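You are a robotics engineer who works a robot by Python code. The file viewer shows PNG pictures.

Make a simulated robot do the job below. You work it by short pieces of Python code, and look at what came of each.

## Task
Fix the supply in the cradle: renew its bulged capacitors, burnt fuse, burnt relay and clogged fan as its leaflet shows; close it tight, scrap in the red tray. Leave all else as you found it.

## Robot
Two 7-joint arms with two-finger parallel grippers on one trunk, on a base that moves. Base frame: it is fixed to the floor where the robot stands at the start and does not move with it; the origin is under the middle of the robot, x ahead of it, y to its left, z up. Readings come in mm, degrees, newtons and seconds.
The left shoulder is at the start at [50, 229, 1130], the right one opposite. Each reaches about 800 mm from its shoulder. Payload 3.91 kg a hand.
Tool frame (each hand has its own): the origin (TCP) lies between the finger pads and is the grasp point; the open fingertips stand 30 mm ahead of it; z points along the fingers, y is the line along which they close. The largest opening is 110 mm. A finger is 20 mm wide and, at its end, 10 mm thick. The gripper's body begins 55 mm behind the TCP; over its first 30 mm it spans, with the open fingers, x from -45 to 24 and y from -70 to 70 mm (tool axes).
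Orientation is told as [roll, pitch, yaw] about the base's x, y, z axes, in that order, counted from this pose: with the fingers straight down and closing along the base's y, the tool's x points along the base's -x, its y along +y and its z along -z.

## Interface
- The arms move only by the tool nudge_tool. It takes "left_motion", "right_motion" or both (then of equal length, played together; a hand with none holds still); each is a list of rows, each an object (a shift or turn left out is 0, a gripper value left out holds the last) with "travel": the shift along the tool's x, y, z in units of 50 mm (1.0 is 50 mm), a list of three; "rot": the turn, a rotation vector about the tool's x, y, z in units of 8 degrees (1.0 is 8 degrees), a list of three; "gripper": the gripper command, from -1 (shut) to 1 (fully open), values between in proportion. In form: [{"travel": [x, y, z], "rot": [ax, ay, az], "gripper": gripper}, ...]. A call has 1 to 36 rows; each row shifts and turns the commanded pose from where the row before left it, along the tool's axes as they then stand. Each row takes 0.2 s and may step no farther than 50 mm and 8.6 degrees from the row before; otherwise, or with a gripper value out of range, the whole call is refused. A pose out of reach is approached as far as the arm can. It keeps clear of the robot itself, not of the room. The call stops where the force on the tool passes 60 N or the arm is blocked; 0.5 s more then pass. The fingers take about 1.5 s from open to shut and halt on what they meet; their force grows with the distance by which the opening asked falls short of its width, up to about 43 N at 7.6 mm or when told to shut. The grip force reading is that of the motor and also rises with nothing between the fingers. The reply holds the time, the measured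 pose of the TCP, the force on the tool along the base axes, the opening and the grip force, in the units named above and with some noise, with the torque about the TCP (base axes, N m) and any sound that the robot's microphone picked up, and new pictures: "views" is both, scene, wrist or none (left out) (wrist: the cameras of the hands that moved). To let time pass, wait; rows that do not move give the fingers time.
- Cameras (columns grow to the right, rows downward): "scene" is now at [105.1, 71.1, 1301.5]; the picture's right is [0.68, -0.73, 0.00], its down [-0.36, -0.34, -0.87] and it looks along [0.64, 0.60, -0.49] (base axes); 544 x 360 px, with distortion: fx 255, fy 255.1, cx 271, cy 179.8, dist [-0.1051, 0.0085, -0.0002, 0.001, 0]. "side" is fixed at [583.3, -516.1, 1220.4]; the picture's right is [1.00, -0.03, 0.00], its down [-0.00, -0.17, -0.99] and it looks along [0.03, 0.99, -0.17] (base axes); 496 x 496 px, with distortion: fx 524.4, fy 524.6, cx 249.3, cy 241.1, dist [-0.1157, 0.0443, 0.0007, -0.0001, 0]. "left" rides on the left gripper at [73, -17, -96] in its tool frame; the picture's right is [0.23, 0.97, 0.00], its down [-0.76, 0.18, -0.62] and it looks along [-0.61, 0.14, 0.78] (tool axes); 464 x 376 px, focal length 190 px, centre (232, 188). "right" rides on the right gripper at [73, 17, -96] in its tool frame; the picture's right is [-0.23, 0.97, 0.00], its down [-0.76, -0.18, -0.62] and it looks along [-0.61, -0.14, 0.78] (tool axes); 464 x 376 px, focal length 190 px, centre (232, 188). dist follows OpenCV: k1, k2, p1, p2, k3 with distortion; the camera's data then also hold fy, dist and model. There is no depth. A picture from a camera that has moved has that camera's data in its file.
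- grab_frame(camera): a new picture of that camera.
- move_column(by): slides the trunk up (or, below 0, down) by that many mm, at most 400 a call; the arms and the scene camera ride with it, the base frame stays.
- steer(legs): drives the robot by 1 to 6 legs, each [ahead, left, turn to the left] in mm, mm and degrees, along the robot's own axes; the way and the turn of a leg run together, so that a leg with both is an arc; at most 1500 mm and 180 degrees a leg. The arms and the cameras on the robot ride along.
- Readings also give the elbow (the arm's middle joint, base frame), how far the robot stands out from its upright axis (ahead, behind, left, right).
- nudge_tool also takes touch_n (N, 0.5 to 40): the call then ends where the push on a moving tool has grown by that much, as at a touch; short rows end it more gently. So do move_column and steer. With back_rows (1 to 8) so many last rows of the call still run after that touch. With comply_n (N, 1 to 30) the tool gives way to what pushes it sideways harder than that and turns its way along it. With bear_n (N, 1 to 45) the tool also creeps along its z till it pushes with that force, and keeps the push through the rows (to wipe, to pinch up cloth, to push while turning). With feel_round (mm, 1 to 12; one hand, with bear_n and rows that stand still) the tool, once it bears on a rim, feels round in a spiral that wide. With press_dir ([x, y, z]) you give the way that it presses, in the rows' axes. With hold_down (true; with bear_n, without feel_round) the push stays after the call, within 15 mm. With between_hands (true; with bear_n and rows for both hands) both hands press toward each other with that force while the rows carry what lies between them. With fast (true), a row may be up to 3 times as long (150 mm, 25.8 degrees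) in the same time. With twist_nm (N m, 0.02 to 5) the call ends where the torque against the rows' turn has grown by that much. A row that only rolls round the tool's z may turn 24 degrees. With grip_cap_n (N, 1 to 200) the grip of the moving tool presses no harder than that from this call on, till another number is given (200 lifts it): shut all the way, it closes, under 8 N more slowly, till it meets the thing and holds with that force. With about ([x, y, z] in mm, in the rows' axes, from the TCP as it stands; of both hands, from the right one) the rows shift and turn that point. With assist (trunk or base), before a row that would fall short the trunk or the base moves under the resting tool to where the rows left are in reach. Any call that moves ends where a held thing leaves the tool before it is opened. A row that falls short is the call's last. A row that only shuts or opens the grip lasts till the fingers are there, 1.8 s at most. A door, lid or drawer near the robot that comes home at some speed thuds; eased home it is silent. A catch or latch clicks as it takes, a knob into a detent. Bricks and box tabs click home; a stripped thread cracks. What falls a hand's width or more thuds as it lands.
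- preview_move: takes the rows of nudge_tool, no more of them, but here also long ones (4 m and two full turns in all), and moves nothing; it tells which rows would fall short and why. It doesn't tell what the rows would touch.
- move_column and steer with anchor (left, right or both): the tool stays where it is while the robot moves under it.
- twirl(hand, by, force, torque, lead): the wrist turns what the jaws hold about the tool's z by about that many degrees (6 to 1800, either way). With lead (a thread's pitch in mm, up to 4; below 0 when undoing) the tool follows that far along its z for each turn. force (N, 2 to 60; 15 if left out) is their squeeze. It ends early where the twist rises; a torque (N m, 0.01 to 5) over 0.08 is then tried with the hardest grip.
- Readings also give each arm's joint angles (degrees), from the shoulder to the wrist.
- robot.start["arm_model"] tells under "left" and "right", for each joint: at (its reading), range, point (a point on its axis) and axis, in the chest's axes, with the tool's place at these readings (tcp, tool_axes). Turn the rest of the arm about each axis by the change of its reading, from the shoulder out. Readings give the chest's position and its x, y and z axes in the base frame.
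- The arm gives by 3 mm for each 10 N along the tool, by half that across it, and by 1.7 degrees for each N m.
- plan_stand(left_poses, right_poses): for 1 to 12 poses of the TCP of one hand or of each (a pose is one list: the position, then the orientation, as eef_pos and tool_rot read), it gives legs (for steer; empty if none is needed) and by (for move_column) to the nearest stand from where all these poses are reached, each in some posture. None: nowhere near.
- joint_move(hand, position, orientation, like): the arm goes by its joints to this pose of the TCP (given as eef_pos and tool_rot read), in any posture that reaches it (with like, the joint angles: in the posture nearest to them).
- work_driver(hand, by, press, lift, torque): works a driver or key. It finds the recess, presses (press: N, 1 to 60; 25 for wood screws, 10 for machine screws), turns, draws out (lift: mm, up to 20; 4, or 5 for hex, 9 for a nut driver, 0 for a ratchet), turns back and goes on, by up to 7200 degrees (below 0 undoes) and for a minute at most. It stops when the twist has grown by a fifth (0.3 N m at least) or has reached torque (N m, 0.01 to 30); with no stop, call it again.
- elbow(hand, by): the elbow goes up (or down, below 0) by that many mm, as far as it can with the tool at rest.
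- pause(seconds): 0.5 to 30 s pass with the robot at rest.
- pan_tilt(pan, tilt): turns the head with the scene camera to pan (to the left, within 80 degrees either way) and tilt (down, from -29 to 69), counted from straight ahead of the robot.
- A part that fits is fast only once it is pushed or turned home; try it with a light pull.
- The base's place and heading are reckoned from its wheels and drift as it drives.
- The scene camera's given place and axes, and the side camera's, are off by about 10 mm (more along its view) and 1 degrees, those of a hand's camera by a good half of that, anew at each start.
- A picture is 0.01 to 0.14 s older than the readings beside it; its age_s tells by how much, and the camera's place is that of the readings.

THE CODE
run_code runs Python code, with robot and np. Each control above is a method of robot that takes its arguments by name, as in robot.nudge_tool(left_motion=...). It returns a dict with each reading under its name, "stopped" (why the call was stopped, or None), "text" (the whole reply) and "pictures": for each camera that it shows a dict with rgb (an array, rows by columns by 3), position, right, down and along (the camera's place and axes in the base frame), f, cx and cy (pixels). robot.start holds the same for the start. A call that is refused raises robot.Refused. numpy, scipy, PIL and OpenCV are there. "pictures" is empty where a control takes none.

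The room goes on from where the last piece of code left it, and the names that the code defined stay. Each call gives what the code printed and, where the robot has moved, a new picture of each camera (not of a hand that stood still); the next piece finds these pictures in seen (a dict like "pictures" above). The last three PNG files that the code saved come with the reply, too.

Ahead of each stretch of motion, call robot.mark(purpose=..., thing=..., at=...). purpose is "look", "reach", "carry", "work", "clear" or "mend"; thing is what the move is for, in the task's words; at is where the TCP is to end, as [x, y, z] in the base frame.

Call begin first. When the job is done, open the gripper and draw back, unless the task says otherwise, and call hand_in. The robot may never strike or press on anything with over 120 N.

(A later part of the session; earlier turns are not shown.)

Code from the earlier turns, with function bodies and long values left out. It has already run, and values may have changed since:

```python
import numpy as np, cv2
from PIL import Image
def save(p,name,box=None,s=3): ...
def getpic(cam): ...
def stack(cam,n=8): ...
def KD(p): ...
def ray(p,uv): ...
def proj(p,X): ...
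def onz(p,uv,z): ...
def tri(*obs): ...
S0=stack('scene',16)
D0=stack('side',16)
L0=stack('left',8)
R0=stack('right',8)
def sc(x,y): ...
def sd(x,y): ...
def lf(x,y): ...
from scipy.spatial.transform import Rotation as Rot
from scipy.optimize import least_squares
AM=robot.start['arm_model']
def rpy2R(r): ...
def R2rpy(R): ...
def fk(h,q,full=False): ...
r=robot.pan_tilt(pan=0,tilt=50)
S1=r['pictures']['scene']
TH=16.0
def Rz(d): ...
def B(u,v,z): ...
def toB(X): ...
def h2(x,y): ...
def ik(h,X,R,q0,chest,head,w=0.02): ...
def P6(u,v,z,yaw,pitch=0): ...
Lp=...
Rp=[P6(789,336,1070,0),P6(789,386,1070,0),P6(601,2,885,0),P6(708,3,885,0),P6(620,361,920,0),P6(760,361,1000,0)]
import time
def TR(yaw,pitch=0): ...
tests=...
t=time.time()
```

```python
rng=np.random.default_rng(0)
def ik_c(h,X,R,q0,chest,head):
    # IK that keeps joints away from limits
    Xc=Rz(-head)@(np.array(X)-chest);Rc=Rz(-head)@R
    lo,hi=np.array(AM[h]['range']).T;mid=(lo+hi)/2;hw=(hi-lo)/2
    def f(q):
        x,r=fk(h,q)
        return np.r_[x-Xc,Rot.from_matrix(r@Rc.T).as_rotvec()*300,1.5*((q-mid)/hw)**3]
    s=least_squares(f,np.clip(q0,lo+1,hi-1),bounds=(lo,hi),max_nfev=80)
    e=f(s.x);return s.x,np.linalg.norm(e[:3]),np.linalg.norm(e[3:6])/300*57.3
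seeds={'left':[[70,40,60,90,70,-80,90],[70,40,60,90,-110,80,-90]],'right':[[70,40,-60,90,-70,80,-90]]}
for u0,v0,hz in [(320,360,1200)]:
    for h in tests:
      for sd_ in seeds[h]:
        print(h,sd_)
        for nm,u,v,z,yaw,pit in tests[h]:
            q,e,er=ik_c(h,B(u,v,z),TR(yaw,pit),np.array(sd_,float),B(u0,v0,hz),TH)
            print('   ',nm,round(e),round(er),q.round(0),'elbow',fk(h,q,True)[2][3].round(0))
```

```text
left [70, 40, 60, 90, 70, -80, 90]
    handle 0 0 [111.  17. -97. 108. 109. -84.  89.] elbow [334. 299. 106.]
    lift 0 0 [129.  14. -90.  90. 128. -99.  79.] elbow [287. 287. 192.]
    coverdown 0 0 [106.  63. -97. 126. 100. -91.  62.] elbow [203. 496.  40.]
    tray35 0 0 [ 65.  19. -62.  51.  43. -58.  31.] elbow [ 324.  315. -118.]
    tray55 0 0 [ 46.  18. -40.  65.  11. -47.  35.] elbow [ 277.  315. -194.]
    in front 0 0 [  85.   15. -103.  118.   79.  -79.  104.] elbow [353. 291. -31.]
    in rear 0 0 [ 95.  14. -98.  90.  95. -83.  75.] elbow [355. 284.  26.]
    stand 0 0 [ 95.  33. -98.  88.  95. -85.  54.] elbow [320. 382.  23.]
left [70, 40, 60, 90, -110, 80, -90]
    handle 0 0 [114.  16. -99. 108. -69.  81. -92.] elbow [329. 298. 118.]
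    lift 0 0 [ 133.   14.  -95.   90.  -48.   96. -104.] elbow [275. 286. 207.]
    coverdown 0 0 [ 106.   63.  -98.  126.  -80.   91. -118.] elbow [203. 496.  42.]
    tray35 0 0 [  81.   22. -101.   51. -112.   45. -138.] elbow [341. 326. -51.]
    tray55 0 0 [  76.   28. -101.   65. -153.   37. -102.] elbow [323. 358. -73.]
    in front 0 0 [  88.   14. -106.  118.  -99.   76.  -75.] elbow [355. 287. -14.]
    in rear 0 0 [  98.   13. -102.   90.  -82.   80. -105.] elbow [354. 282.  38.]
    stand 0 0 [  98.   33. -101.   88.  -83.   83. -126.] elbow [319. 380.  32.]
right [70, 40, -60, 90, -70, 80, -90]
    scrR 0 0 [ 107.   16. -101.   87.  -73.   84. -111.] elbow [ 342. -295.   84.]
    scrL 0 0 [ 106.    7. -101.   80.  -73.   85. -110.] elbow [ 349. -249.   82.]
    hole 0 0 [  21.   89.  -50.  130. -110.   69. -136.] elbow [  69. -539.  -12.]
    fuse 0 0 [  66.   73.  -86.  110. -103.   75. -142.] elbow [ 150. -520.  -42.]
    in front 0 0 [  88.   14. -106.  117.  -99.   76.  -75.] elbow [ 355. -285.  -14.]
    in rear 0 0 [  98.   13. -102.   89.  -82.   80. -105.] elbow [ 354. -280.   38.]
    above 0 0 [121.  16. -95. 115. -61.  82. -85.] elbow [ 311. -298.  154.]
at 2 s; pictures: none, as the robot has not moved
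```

```python
TH=15.6
tgt=B(150,360,0)
al=Rz(-TH/2)@tgt/np.sinc(TH/2/180)
fin=B(290,360,0)
robot.mark(purpose='reach',thing='supply in the cradle',at=list(fin+Rz(TH)@np.array([417,16,1186])))
r=robot.steer(legs=[[float(al[0]),float(al[1]),TH+0.1],[140,0,0]])
print(r['text'])
ST=r
S2=stack('scene',8);save(S2,'a.png',None,2.5)
R2=stack('right',8);save(R2,'b.png',None,2.5)
L2=stack('left',8);save(L2,'c.png',None,2.5)
```

```text
time: 6.5
left_eef_pos: [395.5, 930.4, 1164.4]
left_tool_rot: [-0.1, 0.0, 15.6]
left_force: [-0.2, 0.1, 0.5]
left_torque: [0.0, 0.03, 0.0]
left_opening: 110.3
left_finger_force: 0.1
left_joint angles: [4.7, 118.1, 13.5, 98.6, 121.1, -102.2, 14.3]
left_elbow: [105.5, 906.4, 1281.7]
right_eef_pos: [580.5, 536.8, 1184.6]
right_tool_rot: [0.1, 0.0, 15.5]
right_force: [0.0, -0.4, 0.2]
right_torque: [-0.02, 0.04, 0.03]
right_opening: 110.1
right_finger_force: 0.0
right_joint angles: [110.0, 5.8, -69.9, 76.3, -74.3, 115.2, -102.4]
right_elbow: [574.5, 268.0, 1243.1]
trunk travel left (down, up): [-350.0, 153.0]
robot x, y, heading: [183.0, 407.8, 15.6]
stands out: [461.0, 295.0, 568.0, 309.0]
chest position: [184.3, 408.7, 1129.6]
chest axes: [[0.9636, 0.2674, -0.0004], [-0.2675, 0.9636, 0.0], [0.0003, 0.0001, 1.0]]
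head pan, tilt: [0.0, 50.1]
at 7 s; pictures: scene, right, left, side, a.png, b.png, c.png
```

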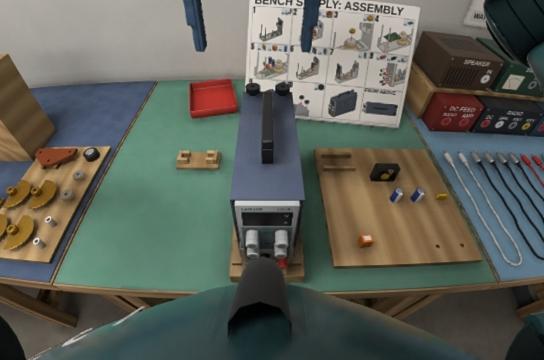

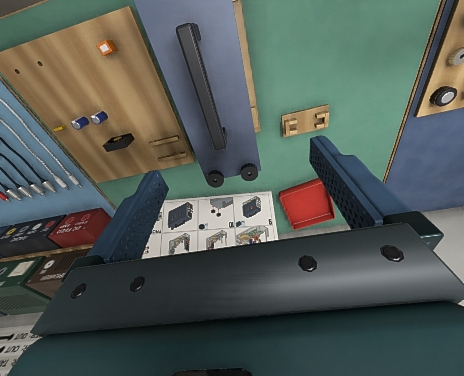

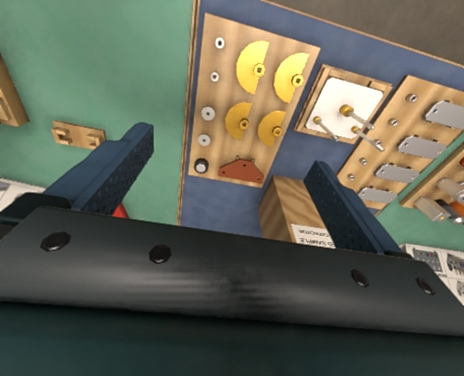

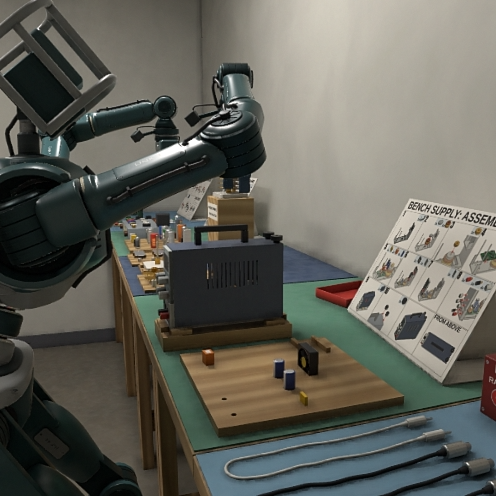

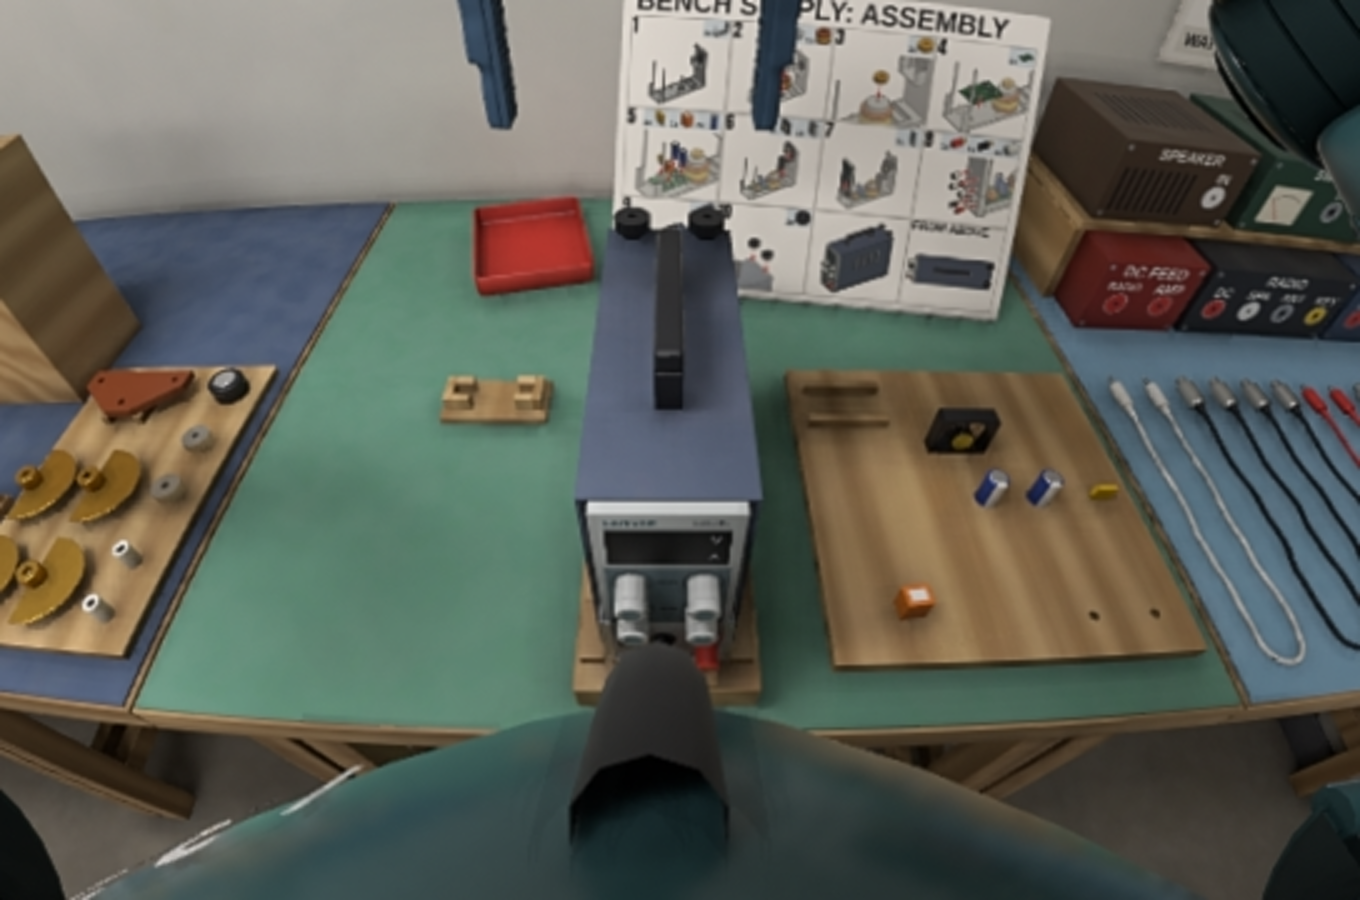

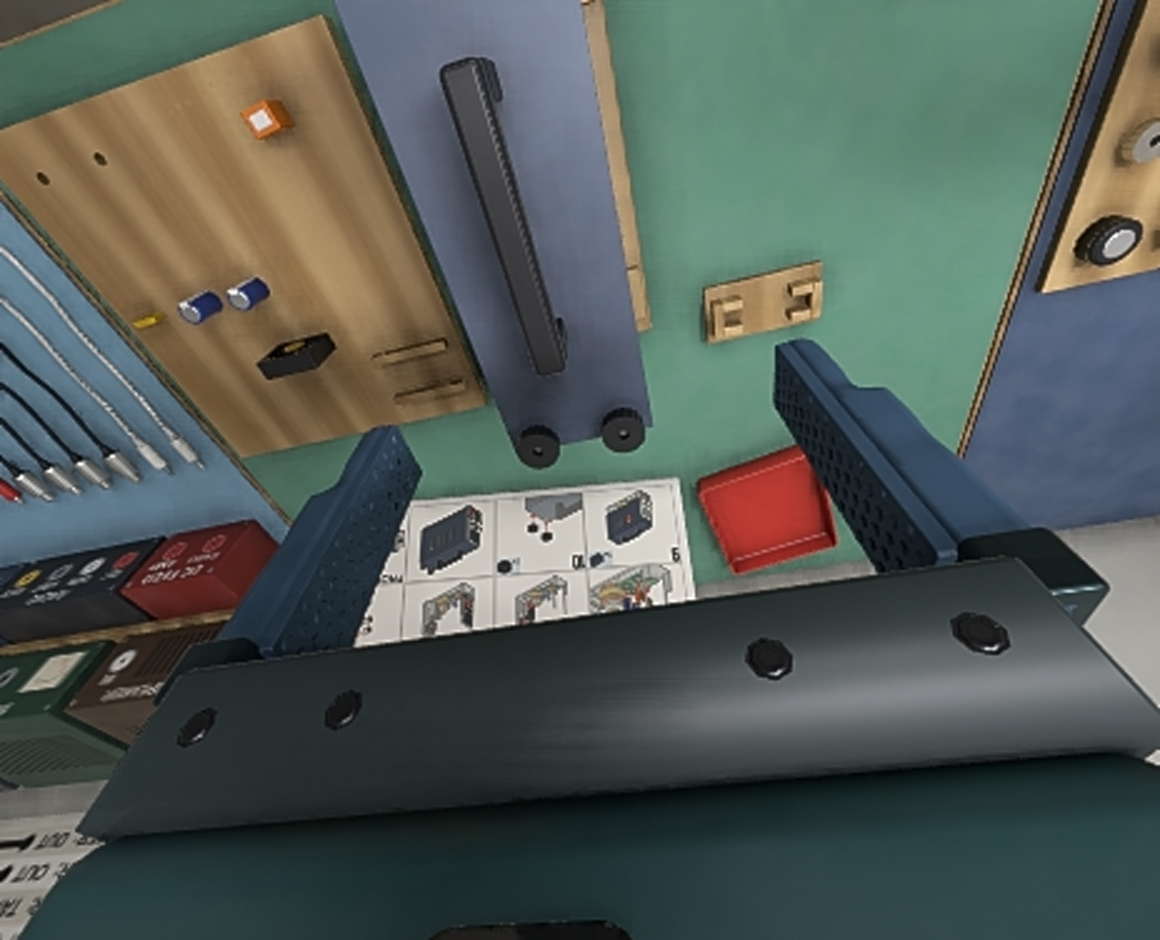

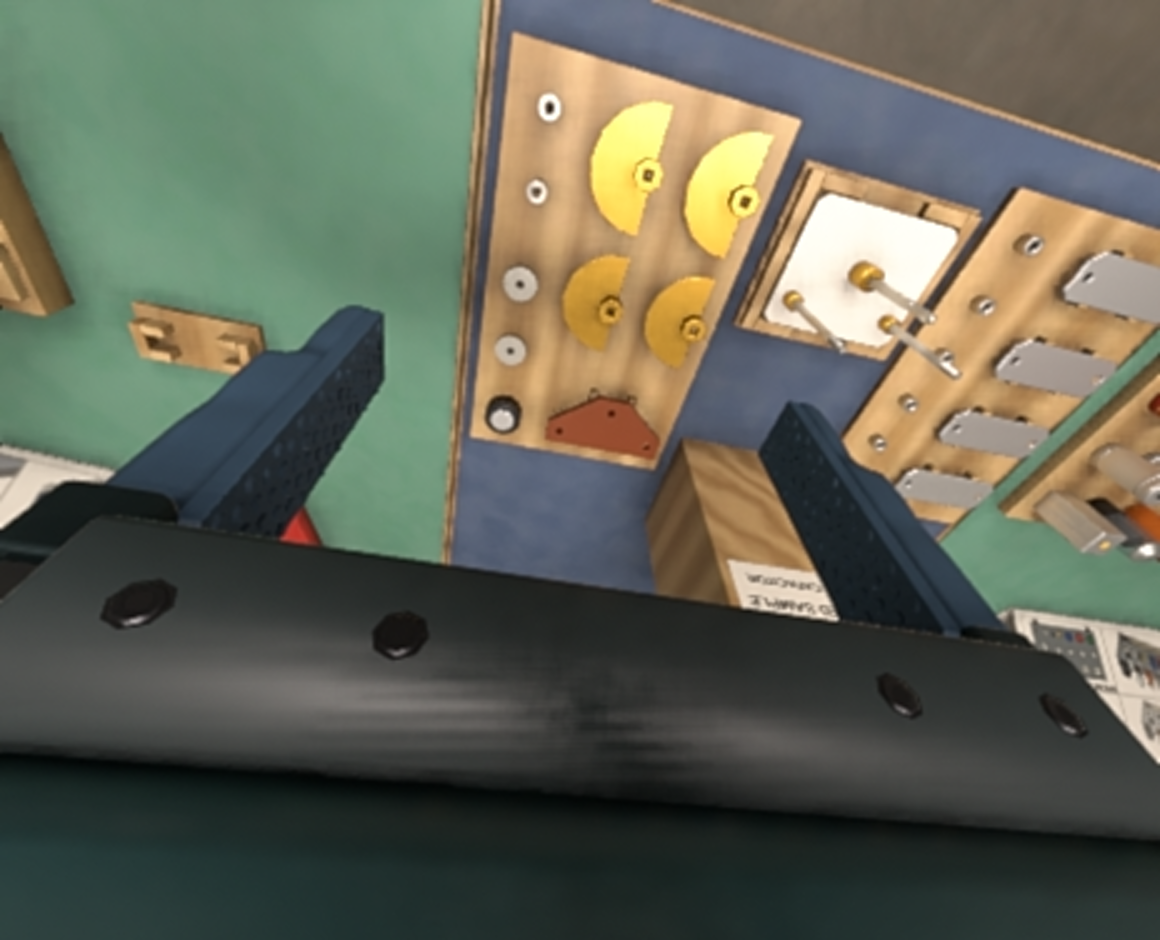

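```python
def pose(r,h): return np.array(r[h+'_eef_pos'],float),rpy2R(r[h+'_tool_rot'])
def camtool(p,r,h):
    X,R=pose(r,h)
    return R.T@(p['position']-X),R.T@np.stack([p['right'],p['down'],p['along']],1)
print(camtool(R2,ST,'right'));print(camtool(L2,ST,'left'));print(camtool(R0,robot.start,'right'))
def zoom(p,box,s,name=None,pts=(),grid=10,gain=1.0,gamma=1.0):
    x0,y0,x1,y1=box
    im=(p['rgbf'] if 'rgbf' in p else p['rgb'].astype(np.float32))[y0:y1,x0:x1]
    im=cv2.resize(np.ascontiguousarray(im),None,fx=s,fy=s,interpolation=cv2.INTER_CUBIC)
    im=np.clip(255*(np.clip(im*gain,0,255)/255)**gamma,0,255).astype(np.uint8)
    T=lambda x,y:(int(round((x-x0+.5)*s-.5)),int(round((y-y0+.5)*s-.5)))
    if grid:
        for x in range((x0+grid-1)//grid*grid,x1,grid):
            cv2.line(im,(T(x,0)[0],0),(T(x,0)[0],8),(255,255,0),1);cv2.putText(im,str(x),(T(x,0)[0]-12,20),0,.38,(255,255,0),1)
        for y in range((y0+grid-1)//grid*grid,y1,grid):
            cv2.line(im,(0,T(0,y)[1]),(8,T(0,y)[1]),(255,255,0),1);cv2.putText(im,str(y),(10,T(0,y)[1]+4),0,.38,(255,255,0),1)
    for q in pts:
        cv2.drawMarker(im,T(q[0],q[1]),(255,0,0),cv2.MARKER_CROSS,9,1)
    if name: Image.fromarray(im).save(name)
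    return im
def tips(r,h):
    X,R=pose(r,h);o=r[h+'_opening']/2
    return np.array([X+R@[x,s*y,30] for s in(-1,1) for x in(-10,10) for y in(o,o+10)])
pr=proj(R2,tips(ST,'right'));pl=proj(L2,tips(ST,'left'));print(pr,pl)
a=zoom(R2,(120,155,190,225),10,pts=pr,gamma=.6);b=zoom(R2,(295,125,365,195),10,pts=pr,gamma=.6)
Image.fromarray(np.hstack([a,b])).save('a.png')
a=zoom(L2,(100,110,170,180),10,pts=pl,gamma=.6);b=zoom(L2,(290,150,360,220),10,pts=pl,gamma=.6)
Image.fromarray(np.hstack([a,b])).save('b.png')
a=zoom(R2,(195,140,275,200),9,gamma=.6);b=zoom(S2,(230,70,310,130),9,gamma=.6)
Image.fromarray(np.hstack([a,b])).save('c.png')
```

```text
(array([ 73.79,  17.  , -95.77]), array([[-0.23, -0.76, -0.61],
       [ 0.97, -0.18, -0.14],
       [ 0.  , -0.62,  0.78]]))
(array([ 73.85, -17.75, -95.07]), array([[ 0.23, -0.76, -0.61],
       [ 0.97,  0.18,  0.14],
       [-0.  , -0.62,  0.78]]))
(array([ 73.23,  17.07, -95.4 ]), array([[-0.23, -0.76, -0.61],
       [ 0.97, -0.18, -0.14],
       [ 0.  , -0.62,  0.78]]))
[[171.73 185.74]
 [160.79 187.84]
 [160.9  165.95]
 [149.18 168.42]
 [306.62 159.86]
 [320.36 157.22]
 [306.93 135.29]
 [321.96 132.14]] [[158.3  160.35]
 [144.53 157.73]
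 [158.   135.77]
 [142.94 132.63]
 [293.73 186.13]
 [304.69 188.22]
 [304.68 166.32]
 [316.43 168.77]]
at 7 s; pictures: a.png, b.png, c.png
```

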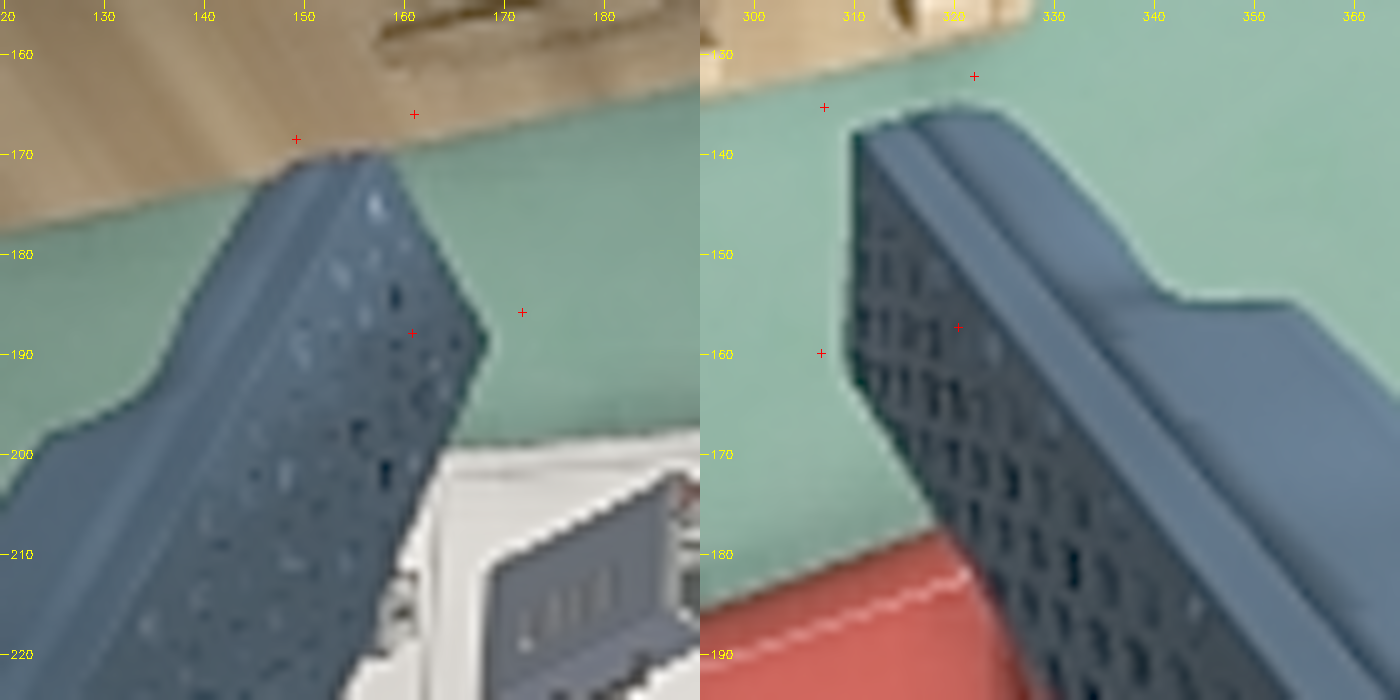

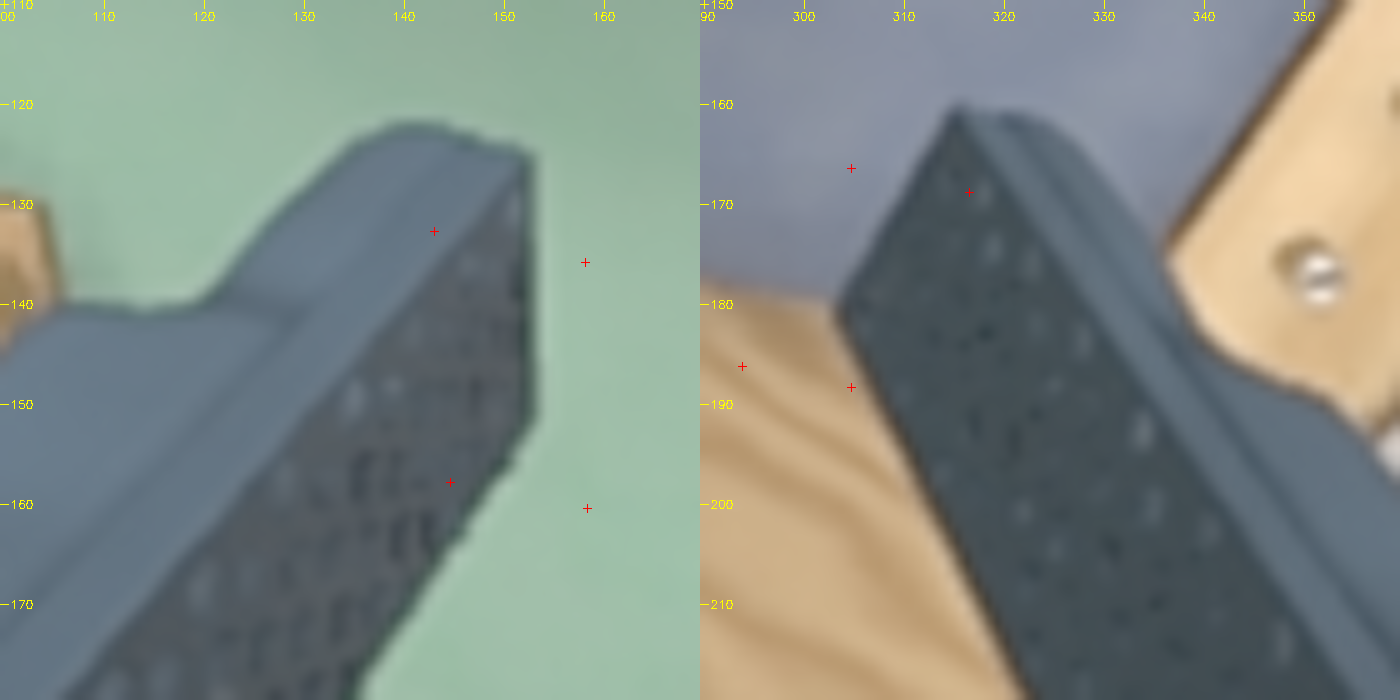

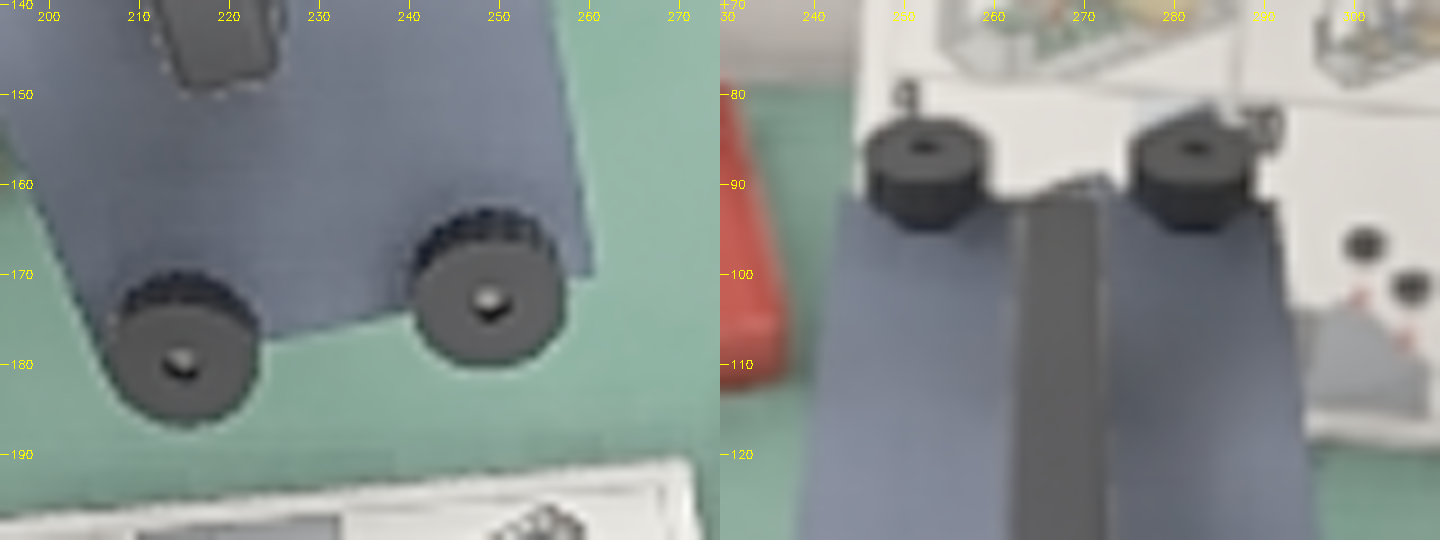

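```python
PICS={'S0':S0,'S1':S1,'S2':S2,'D0':D0,'L0':L0,'R0':R0,'L2':L2,'R2':R2}
def k25(x,y): return ((x+.5)/2.5-.5,(y+.5)/2.5-.5)
rough={
 'hole1':{'S0':sc(789,874),'S1':h2(362,291),'S2':k25(1093,615),'D0':sd(377,876),'R0':k25(819,338),'R2':k25(100,159)},
 'hole2':{'S0':sc(897,909),'S1':h2(404,283),'S2':k25(1155,613),'D0':sd(415,938),'R0':k25(763,363),'R2':k25(42,178)},
 'relay':{'S0':sc(527,742),'S1':h2(238,295),'S2':k25(918,596),'D0':sd(312,684),'R0':k25(1011,277),'R2':k25(260,120),'L0':lf(463,259)},
 'cap1':{'S0':sc(741,680),'S1':h2(316,230),'S2':k25(998,478),'D0':sd(595,720),'R2':k25(237,297),'L0':lf(365,398)},
 'cap2':{'S0':sc(824,703),'S1':h2(351,224),'S2':k25(1052,477),'D0':sd(638,766),'R2':k25(189,311)},
 'scrR':{'S0':sc(424,273),'S1':h2(85,111),'S2':(282.2,86.3),'D0':sd(587,225),'R2':(215,179.9)},
 'scrL':{'S0':sc(350,259),'S1':h2(49,119),'S2':(252.3,86),'D0':sd(553,214),'R2':(248.9,173.1)},
 'knob':{'S2':k25(229,381),'R2':k25(1120,242),'L2':k25(501,419),'L0':lf(1345,473)},
 'wash1':{'S2':k25(196,436),'R2':k25(1157,141),'L2':k25(510,351),'L0':lf(1382,408)},
 'stNL':{'S2':k25(441,416),'R2':k25(822,263),'L2':k25(262,328),'L0':lf(1047,438)},
 'stNR':{'S2':k25(548,416),'R2':k25(703,289),'L2':k25(131,306),'L0':lf(915,441)},
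 'bdNL':{'S0':sc(388,790),'S1':h2(193,342),'S2':k25(833,665),'D0':sd(200,698),'R0':k25(1082,182),'R2':k25(322,15),'L0':lf(563,172)},
 'bdNR':{'S0':sc(962,975),'S1':h2(434,298),'S2':k25(1206,651),'D0':sd(354,992),'R0':k25(722,353),'L0':lf(65,193)},
 'bdFR':{'S0':sc(997,643),'S1':h2(408,176),'S2':k25(1062,375),'D0':sd(1096,863),'R0':k25(793,538),'R2':k25(241,459)},
 'bdFL':{'S0':sc(570,538),'S1':h2(226,203),'S2':k25(787,371),'D0':sd(778,630),'R0':k25(1056,452),'R2':k25(486,405)},
 'cvFR':{'S0':sc(258,436),'S1':h2(27,223),'S2':k25(762,498),'D0':sd(172,283),'L0':lf(672,397)},
 'cvFL':{'S0':sc(122,405),'S2':k25(576,497),'L0':lf(898,388)},
 'cvRL':{'S2':(243,92),'R2':(260.6,169.8)},
 'lfBL':{'S1':h2(141,185),'D0':sd(870,520),'R2':k25(679,478)},
 'lfTR':{'S0':sc(1076,148),'S2':k25(1050,18)},
 'lfBR':{'S0':sc(950,570),'S1':h2(385,156),'S2':k25(997,318),'D0':sd(1250,820)},
}
def mosaic(items,name,half=8,s=9,cols=9,gamma=.8):
    tiles=[]
    for lab,p,uv in items:
        im=p['rgbf'] if 'rgbf' in p else p['rgb'].astype(np.float32)
        n=2*half*s
        M=np.array([[1/s,0,uv[0]-n/2/s],[0,1/s,uv[1]-n/2/s]])
        t=cv2.warpAffine(im,M,(n,n),flags=cv2.INTER_CUBIC|cv2.WARP_INVERSE_MAP)
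        t=np.clip(255*(np.clip(t,0,255)/255)**gamma,0,255).astype(np.uint8)
        c=n//2
        for d in(-1,1):
            cv2.line(t,(c+d*3,c),(c+d*9,c),(255,0,0),1);cv2.line(t,(c,c+d*3),(c,c+d*9),(255,0,0),1)
        cv2.putText(t,lab,(2,11),0,.4,(255,255,0),1);t[-1]=255;t[:,-1]=255
        tiles.append(t)
    while len(tiles)%cols: tiles.append(np.zeros_like(tiles[0]))
    Image.fromarray(np.vstack([np.hstack(tiles[i:i+cols]) for i in range(0,len(tiles),cols)])).save(name)
items=[(f'{k} {c}',PICS[c],uv) for k,d in rough.items() for c,uv in d.items()]
print(len(items))
mosaic(items[:54],'a.png');mosaic(items[54:],'b.png')
```

```text
100
at 7 s; pictures: a.png, b.png
```

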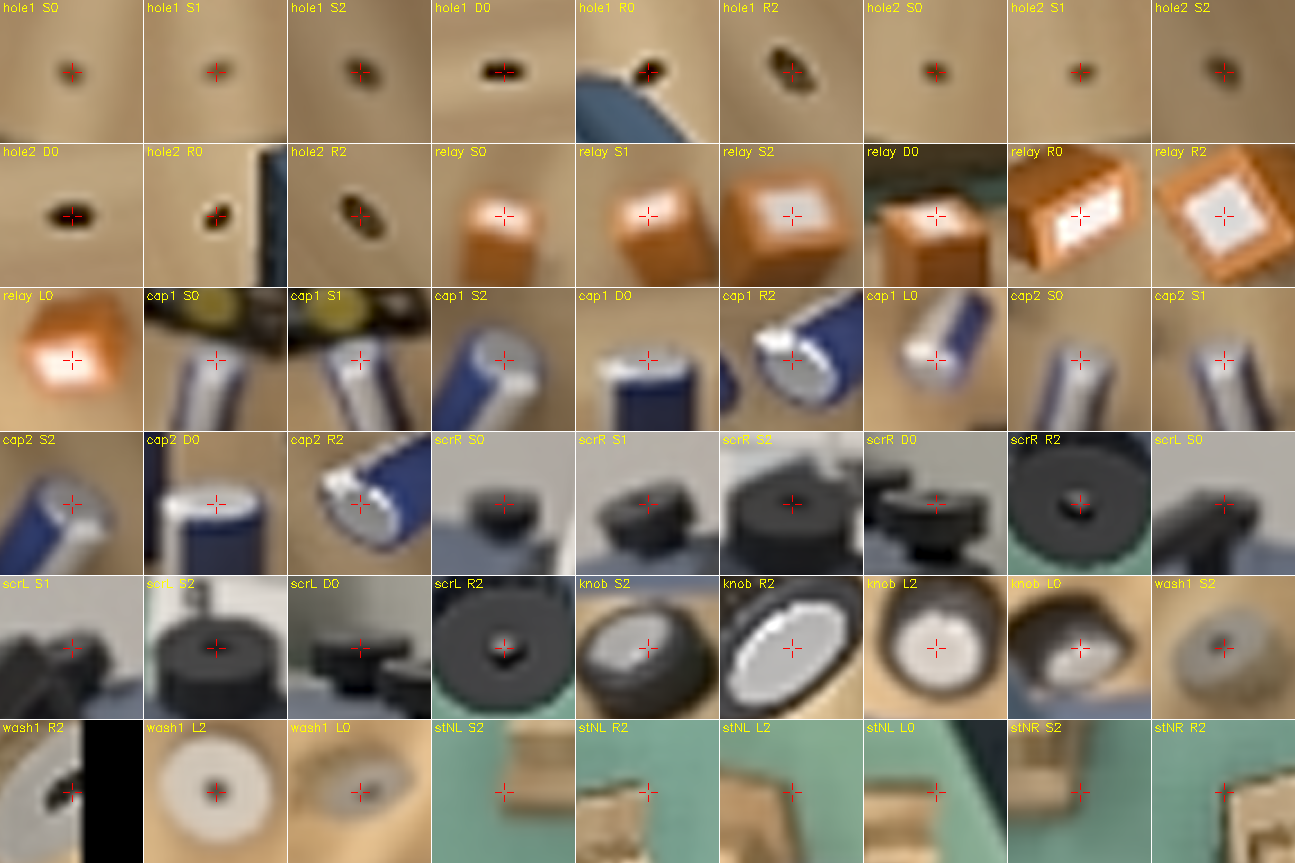

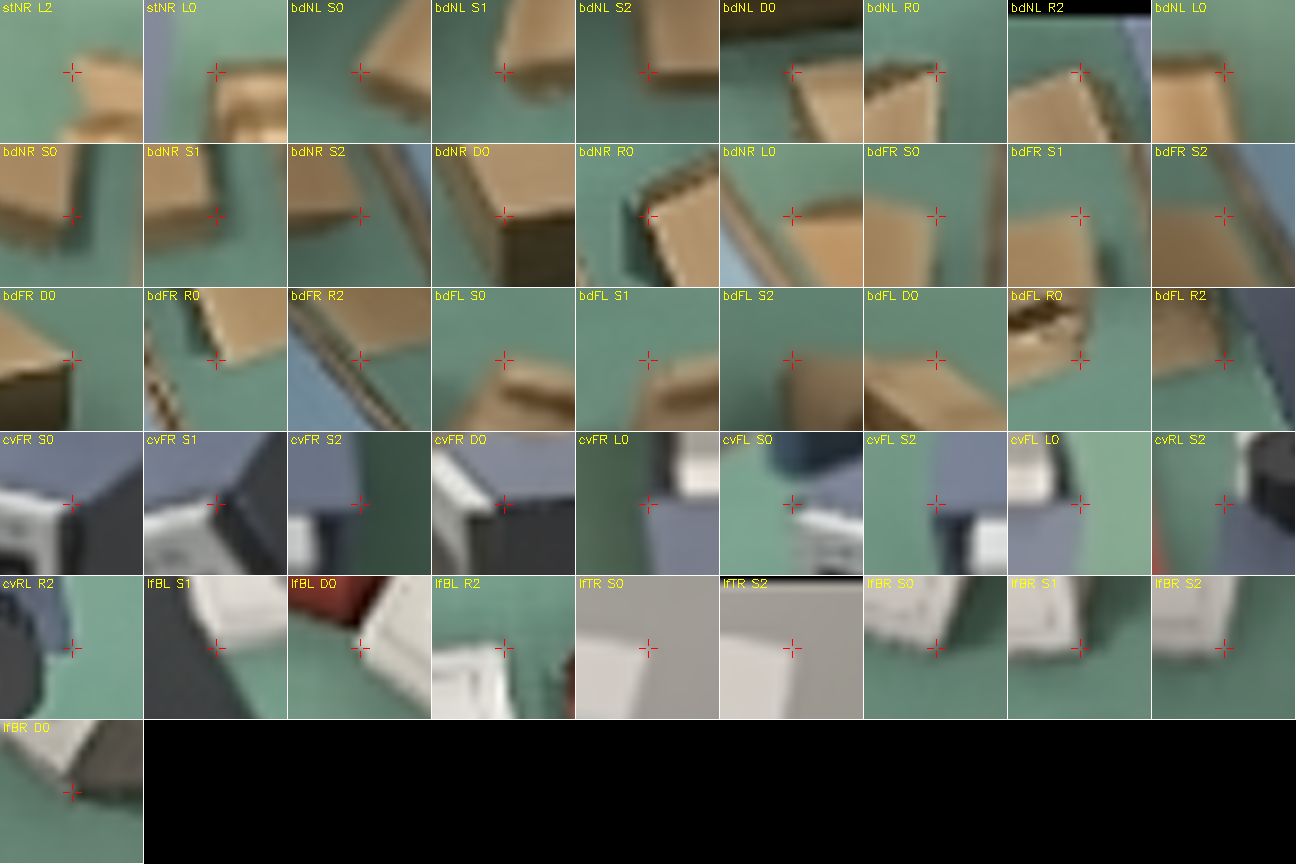

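```python
OBS={k:{c:np.array(uv,float) for c,uv in d.items()} for k,d in rough.items()}
for k,c,d in [('cap1','R2',(.3,.7)),('cap2','R2',(.2,.6)),('cap1','D0',(0,.6)),('knob','S2',(-1.8,-.8)),('knob','R2',(-.5,0)),('wash1','S2',(-.5,-.5)),('wash1','L0',(.8,0)),('relay','D0',(0,.5)),('relay','L0',(-.4,.4)),
  ('bdNL','R0',(0,.5)),('bdNR','L0',(0,.7)),('bdFR','R0',(.7,.4)),('bdFR','R2',(0,-.5)),('cvFR','S2',(0,.8)),('cvFL','S2',(-.4,.8)),('cvRL','R2',(0,.3)),('cvFR','S1',(1.3,-.6)),('cvFR','S0',(.8,.4)),('cvFR','D0',(-1,0)),('stNL','R2',(0,0)),('stNR','R2',(.5,0)),('stNR','L2',(.5,-.5)),('stNR','L0',(.3,.6)),('stNL','L0',(0,.5))]:
    OBS[k][c]+=d
del OBS['wash1']['R2']
CAMOF={'S':'scene','D':'side','L':'left','R':'right'}
PRE={'S0','S1','L0','R0'}
# fingertip observations: (picture name, point in base frame (same reading), pixel)
TIPOBS=[]
def tool_from_cam(p,h):
    # nominal mount -> tool pose belonging to the picture
    Rc=np.stack([p['right'],p['down'],p['along']],1)
    Rt=Rc@MOUNT[h][1].T
    return p['position']-Rt@MOUNT[h][0],Rt
def nm_mount(sg):
    al=np.array([-0.6064,-0.1431*sg,0.7822]);ri=np.array([-0.2293*sg,0.9733,0]);al/=np.linalg.norm(al);ri-=al*(al@ri);ri/=np.linalg.norm(ri)
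    return np.array([73.3,17.2*sg,-95.7]),np.stack([ri,np.cross(al,ri),al],1)
MOUNT={'right':nm_mount(1),'left':nm_mount(-1)}
for nm,r,h in[('R0',robot.start,'right'),('R2',ST,'right'),('L0',robot.start,'left'),('L2',ST,'left')]:
    X,R=tool_from_cam(PICS[nm],h);print(nm,X-pose(r,h)[0],R2rpy(R)-r[h+'_tool_rot'])
for nm,h,L in[('R2','right',[(-10,-55,168.5,188.8),(10,-55,158,169.7),(-10,55,309.2,162.5),(10,55,309.8,137.7)]),('L2','left',[(-10,-55,153.3,151.5),(10,-55,153,125),(-10,55,303.2,181),(10,55,315.5,159.8)])]:
    X,R=tool_from_cam(PICS[nm],h)
    for x,y,a,b in L: TIPOBS.append((nm,X+R@[x,y,30],np.array([a,b])))
CAL={c:np.zeros(6) for c in('scene','side','left','right')};ODO=np.zeros(3);PTS={}
def corr(p,cam,cal=None,odo=None):
    d=(cal or CAL)[cam]
    Rc=np.stack([p['right'],p['down'],p['along']],1)
    pos=p['position']+Rc@d[:3];Rc=Rc@Rot.from_rotvec(np.radians(d[3:])).as_matrix()
    if odo is not None:
        Q=Rz(odo[2]);pos=Q@pos+[odo[0],odo[1],0];Rc=Q@Rc
    q=dict(p);q['position']=pos;q['right'],q['down'],q['along']=Rc.T
    return q
def C(nm): return corr(PICS[nm],CAMOF[nm[0]],odo=ODO if nm in PRE else None)
SAMEZ=[['hole1','hole2','bdNL','bdNR','bdFR','bdFL'],['scrR','scrL'],['cvFR','cvFL','cvRL'],['cap1','cap2']]
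WT={}
def BA(verbose=True):
    global ODO
    names=[k for k in OBS if len(OBS[k])>=2]
    for k in names:
        if k not in PTS: PTS[k]=tri(*[(C(c),uv) for c,uv in OBS[k].items()])[0]
    cams=list(CAL)
    pn=sorted({c for k in names for c in OBS[k]}|{t[0] for t in TIPOBS})
    x0=np.r_[np.concatenate([CAL[c] for c in cams]),ODO,np.concatenate([PTS[k] for k in names])]
    idx={c:[i for i,k in enumerate(names) if c in OBS[k]] for c in pn}
    uvs={c:np.array([OBS[names[i]][c] for i in idx[c]]).reshape(-1,2) for c in pn}
    def f(x,det=False):
        cal={c:x[6*i:6*i+6] for i,c in enumerate(cams)};odo=x[24:27];P=x[27:].reshape(-1,3);res=[];D={}
        for c in pn:
            q=corr(PICS[c],CAMOF[c[0]],cal,odo if c in PRE else None)
            if idx[c]:
                e=proj(q,P[idx[c]])-uvs[c];res.append(e.ravel()/WT.get(c,.5));D[c]={names[i]:e[j] for j,i in enumerate(idx[c])}
            for j,t in enumerate(TIPOBS):
                if t[0]==c:
                    e=proj(q,t[1])[0]-t[2];res.append(e/.4);D.setdefault(c,{})['tip%d'%j]=e
        for c in cams:
            s=1 if c in('scene','side') else .6
            res.append(cal[c]/(s*np.array([8,8,16,.8,.8,.8])))
        res.append(odo/[6,6,.6])
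        for g in SAMEZ:
            z=np.array([P[names.index(k),2] for k in g if k in names]);res.append((z-z.mean())/.4)
        return D if det else np.concatenate(res)
    s=least_squares(f,x0,loss='soft_l1',f_scale=2,x_scale='jac',max_nfev=40)
    x=s.x
    for i,c in enumerate(cams): CAL[c]=x[6*i:6*i+6]
    ODO=x[24:27]
    cov=np.linalg.inv(s.jac.T@s.jac);sg=np.sqrt(np.diag(cov))
    for i,k in enumerate(names): PTS[k]=x[27+3*i:30+3*i]
    if verbose:
        for i,c in enumerate(cams): print(c,CAL[c],'+-',sg[6*i:6*i+6])
        print('odo',ODO)
        for i,k in enumerate(names): print(k,toB(PTS[k]).round(1),sg[27+3*i:30+3*i].round(1))
        for c,d in f(x,True).items():
            print(c,'rms %.2f'%np.sqrt(np.mean([e**2 for e in d.values()])),{k:e.round(1).tolist() for k,e in d.items() if np.abs(e).max()>1})
BA()
pr=proj(C('S2'),tips(ST,'right'))
zoom(S2,(180,20,330,65),9,'a.png',pts=pr,gamma=.6);
```

```text
R0 [-0.1 -0.3 -0.4] [-0.18  0.12  0.1 ]
R2 [-0.35 -0.46  0.12] [-0.16  0.    0.09]
L0 [-1.3  -1.13 -0.12] [-0.01 -0.07 -0.04]
L2 [-0.17 -0.63 -0.47] [ 0.15 -0.1  -0.19]
scene [ 3.58  0.83 -7.09  0.66  0.68 -0.48] +- [0.99 1.09 0.57 0.11 0.11 0.06]
side [-11.91   0.38 -15.25   0.24   0.54   0.42] +- [3.22 2.86 3.52 0.16 0.18 0.14]
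left [-3.89  1.26 14.23 -0.59  0.43  0.19] +- [0.39 0.43 0.35 0.14 0.14 0.1 ]
right [-1.19 -3.97  5.19 -0.29  0.31  0.22] +- [0.34 0.37 0.4  0.13 0.11 0.07]
odo [-5.91 -8.94 -0.25]
hole1 [589.2  35.3 867.7] [1.  1.1 1.1]
hole2 [589.1 -15.4 867.7] [1.1 1.2 1.1]
relay [597.2 172.6 890.2] [0.9 0.8 1.1]
cap1 [693.8  85.5 895. ] [1.1 1.1 1.1]
cap2 [694.5  40.3 894.9] [1.1 1.2 1.1]
scrR [ 777.8  318.1 1060.4] [1.1 0.7 1. ]
scrL [ 777.5  366.4 1060.5] [1.1 0.7 1. ]
knob [812.7 757.4 884.3] [1.2 1.4 1.5]
wash1 [747.5 756.  880.4] [1.2 1.3 1.5]
stNL [786.  547.  860.4] [1.2 1.  1.5]
stNR [785.7 450.2 861.7] [1.3 0.9 1.5]
bdNL [558.6 231.3 867.4] [0.8 0.8 1.1]
bdNR [559.2 -45.5 867.5] [1.2 1.2 1.1]
bdFR [845.6 -45.1 867.6] [1.6 1.5 1.1]
bdFL [845.6 231.1 867.5] [1.5 1.1 1.1]
cvFR [ 561.   300.5 1047.3] [0.9 0.8 1. ]
cvFL [ 561.6  381.4 1047.1] [1.  0.8 1.1]
cvRL [ 784.7  383.1 1047.1] [1.2 0.7 1.1]
lfBL [992.5 407.9 857.9] [2.2 1.8 2. ]
lfTR [1089.2  -29.2 1120.7] [5.6 1.9 1.7]
lfBR [942.  -13.2 857.2] [2.1 1.7 1.6]
D0 rms 0.24 {}
L0 rms 0.40 {'knob': [0.1, 1.1]}
L2 rms 0.51 {}
R0 rms 0.33 {}
R2 rms 0.34 {}
S0 rms 0.32 {}
S1 rms 0.65 {'scrL': [-1.5, 0.8], 'bdNR': [-0.3, -1.4], 'bdFL': [0.3, 1.3], 'cvFR': [0.8, -1.0]}
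S2 rms 0.40 {}
at 7 s; pictures: a.png
```

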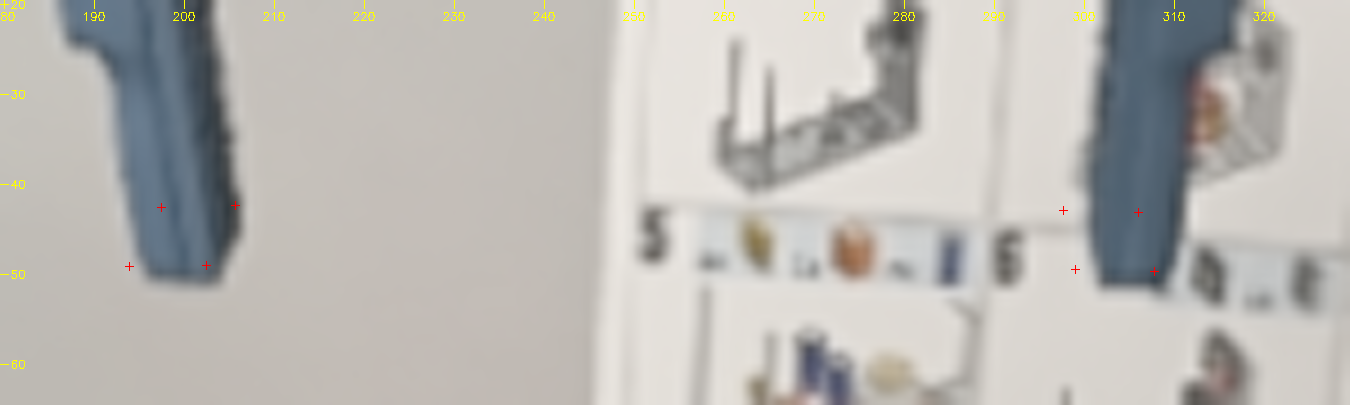

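```python
X,R=tool_from_cam(R2,'right')
for x,y,a,b in[(10,55,203.8,51.2),(-10,55,206.3,45),(10,-55,301.8,51.3),(-10,-55,300.3,45)]:
    TIPOBS.append(('S2',X+R@[x,y,30],np.array([a,b])))
WT['S1']=.8
BA()
LAST={'r':ST};GRIP={'left':110.,'right':110.}
def cur(h): return pose(LAST['r'],h)
def show(r,hs=('left','right')):
    LAST['r']=r
    s='t=%.1f'%r['time']
    if r.get('stopped'): s+=' STOPPED: '+str(r['stopped'])
    for h in hs:
        X,R=pose(r,h)
        s+=f"\n {h}: uvz {toB(X).round(1)} rpy {R2rpy(Rz(-TH)@R).round(1)} F {toB(r[h+'_force']).round(1)} T {toB(r[h+'_torque']).round(2)} open {r[h+'_opening']} grip {r[h+'_finger_force']} q {np.round(r[h+'_joint angles']).astype(int).tolist()}"
    known=('time','left_','right_','trunk travel','robot x','stands out','chest','head pan')
    extra=[l for l in r['text'].split('\n') if not l.startswith(known)]
    print(s,' chest z',r['chest position'][2],'\n  ',extra if extra else '')
    return r
def plan(h,wps,vmax=40,rmax=8,acc=14,blend=25,start=None,n=None):
    """wps: list of (uvz, R or None, opening or None) in bench axes; smooth rows through them"""
    X0,R0_=start or cur(h)
    Ps=[X0];Rs=[R0_];Gs=[GRIP[h]]
    for w in wps:
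        Ps.append(B(*w[0]));Rs.append(w[1] if len(w)>1 and w[1] is not None else Rs[-1]);Gs.append(w[2] if len(w)>2 and w[2] is not None else Gs[-1])
    # path parameter in 'mm equivalents'
    L=[max(np.linalg.norm(Ps[i+1]-Ps[i]),np.degrees(Rot.from_matrix(Rs[i].T@Rs[i+1]).magnitude())*vmax/rmax,1e-3) for i in range(len(wps))]
    S=np.r_[0,np.cumsum(L)];tot=S[-1]
    from scipy.spatial.transform import Slerp
    sl=Slerp(S,Rot.from_matrix(np.array(Rs)))
    def pos(s):
        b=min(blend,s,tot-s)
        ss=s+np.linspace(-b,b,15)
        return np.array([np.interp(ss,S,np.array(Ps)[:,k]).mean() for k in range(3)])
    m=1
    while True:
        v=np.minimum(vmax,acc*np.minimum(np.arange(1,m+1),np.arange(m,0,-1)))
        if v.sum()>=tot and (n is None or m>=n): break
        m+=1
    ss=np.clip(np.cumsum(v)/v.sum()*tot,0,tot)
    rows=[];Xp,Rp_=X0,R0_
    for s in ss:
        X=pos(s);R=sl(s).as_matrix()
        row={'travel':(Rp_.T@(X-Xp)/50).tolist(),'rot':(np.degrees(Rot.from_matrix(Rp_.T@R).as_rotvec())/8).tolist()}
        if any(abs(g-Gs[0])>1e-6 for g in Gs): row['gripper']=float(np.clip(np.interp(s,S,Gs)/55-1,-1,1))
        rows.append(row);Xp,Rp_=X,R
    return rows,Gs[-1]
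def go(h,wps,vmax=40,rmax=8,acc=14,blend=25,still=0,n=None,**kw):
    rows,g=plan(h,wps,vmax,rmax,acc,blend,n=n)
    rows+=[{} for _ in range(still)]
    r=robot.nudge_tool(**{h+'_motion':rows},**kw);GRIP[h]=g
    return show(r,(h,))
def pv(h,wps,**kw):
    rows,g=plan(h,wps,**kw);print(len(rows),'rows:',robot.preview_move(**{h+'_motion':rows})['text'])
def mark(p,t,uvz): robot.mark(purpose=p,thing=t,at=[float(x) for x in B(*uvz)])
def snap(nm,n=6):
    PICS[nm]=stack(CAMOF[nm[0]],n);return C(nm)
sR=toB(PTS['scrR'])
w=[((sR[0],sR[1],1118),TR(0),38)]
pv('right',w)
mark('reach','right thumb screw',(sR[0],sR[1],1082))
go('right',w,vmax=25,acc=10)
p=snap('R3');zoom(p,(150,90,330,230),7,'a.png',pts=np.vstack([proj(p,[PTS['scrR'],PTS['scrL']]),proj(p,tips(LAST['r'],'right'))]),gamma=.6);
```

```text
scene [ 2.17 -2.75 -7.23  0.46  0.7  -0.56] +- [0.78 0.87 0.56 0.11 0.11 0.07]
side [ -8.12   0.25 -10.87   0.33   0.34   0.43] +- [3.08 2.93 3.46 0.17 0.18 0.14]
left [-3.79  1.27 13.97 -0.64  0.42  0.07] +- [0.41 0.42 0.37 0.14 0.14 0.1 ]
right [-1.54 -4.11  4.94 -0.39  0.47  0.16] +- [0.34 0.36 0.38 0.13 0.1  0.07]
odo [-4.38 -7.12 -0.28]
hole1 [590.8  36.8 869.7] [0.9 1.  0.9]
hole2 [590.8 -13.8 869.7] [1.  1.1 0.9]
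relay [598.4 173.8 892.3] [0.8 0.7 1. ]
cap1 [694.8  87.3 897.1] [1.  1.  0.9]
cap2 [695.7  42.1 897. ] [1.1 1.1 0.9]
scrR [ 777.3  319.3 1062.3] [1.1 0.6 0.9]
scrL [ 776.7  367.3 1062.4] [1.1 0.6 0.9]
knob [812.1 757.2 886. ] [1.1 1.4 1.4]
wash1 [747.5 755.8 881.8] [1.2 1.3 1.4]
stNL [786.  547.5 862.1] [1.2 1.  1.5]
stNR [785.9 450.8 863.5] [1.3 0.9 1.4]
bdNL [559.9 232.3 869.5] [0.7 0.7 0.9]
bdNR [561.2 -43.9 869.6] [1.1 1.1 1. ]
bdFR [846.2 -43.  869.7] [1.6 1.4 1. ]
bdFL [845.5 232.6 869.6] [1.4 1.  1. ]
cvFR [ 562.6  301.7 1049.1] [0.9 0.6 0.9]
cvFL [ 562.9  382.6 1049. ] [1.  0.7 1. ]
cvRL [ 784.   383.8 1049. ] [1.2 0.7 1. ]
lfBL [990.9 409.1 860.9] [2.2 1.8 2. ]
lfTR [1089.8  -26.4 1121.6] [5.7 1.9 1.7]
lfBR [941.7 -11.1 859.4] [2.  1.7 1.4]
D0 rms 0.22 {}
L0 rms 0.41 {'knob': [0.4, 1.0]}
L2 rms 0.54 {'tip5': [0.1, -1.1], 'tip6': [-1.0, 0.6]}
R0 rms 0.34 {}
R2 rms 0.33 {'stNR': [-0.2, 1.1]}
S0 rms 0.39 {}
S1 rms 0.79 {'scrR': [-1.2, 0.1], 'scrL': [-2.3, 0.8], 'bdNR': [-0.1, -1.5], 'bdFL': [0.1, 1.2], 'lfBL': [-1.5, -0.6]}
S2 rms 0.48 {'bdNR': [-0.2, -1.1], 'tip10': [-1.0, 0.1]}
5 rows: every row is in reach
t=8.2
 right: uvz [ 779.2  319.7 1120.3] rpy [0. 0. 0.] F [-0.1  1.   0.5] T [-0.02  0.01 -0.02] open 38.0 grip 0.1 q [110, 12, -87, 71, -73, 103, -118]  chest z 1130.3 
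   ["right joints allow a turn about the tool's z of: [310.0, -50.0]"]
at 8 s; pictures: scene, right, side, a.png
```

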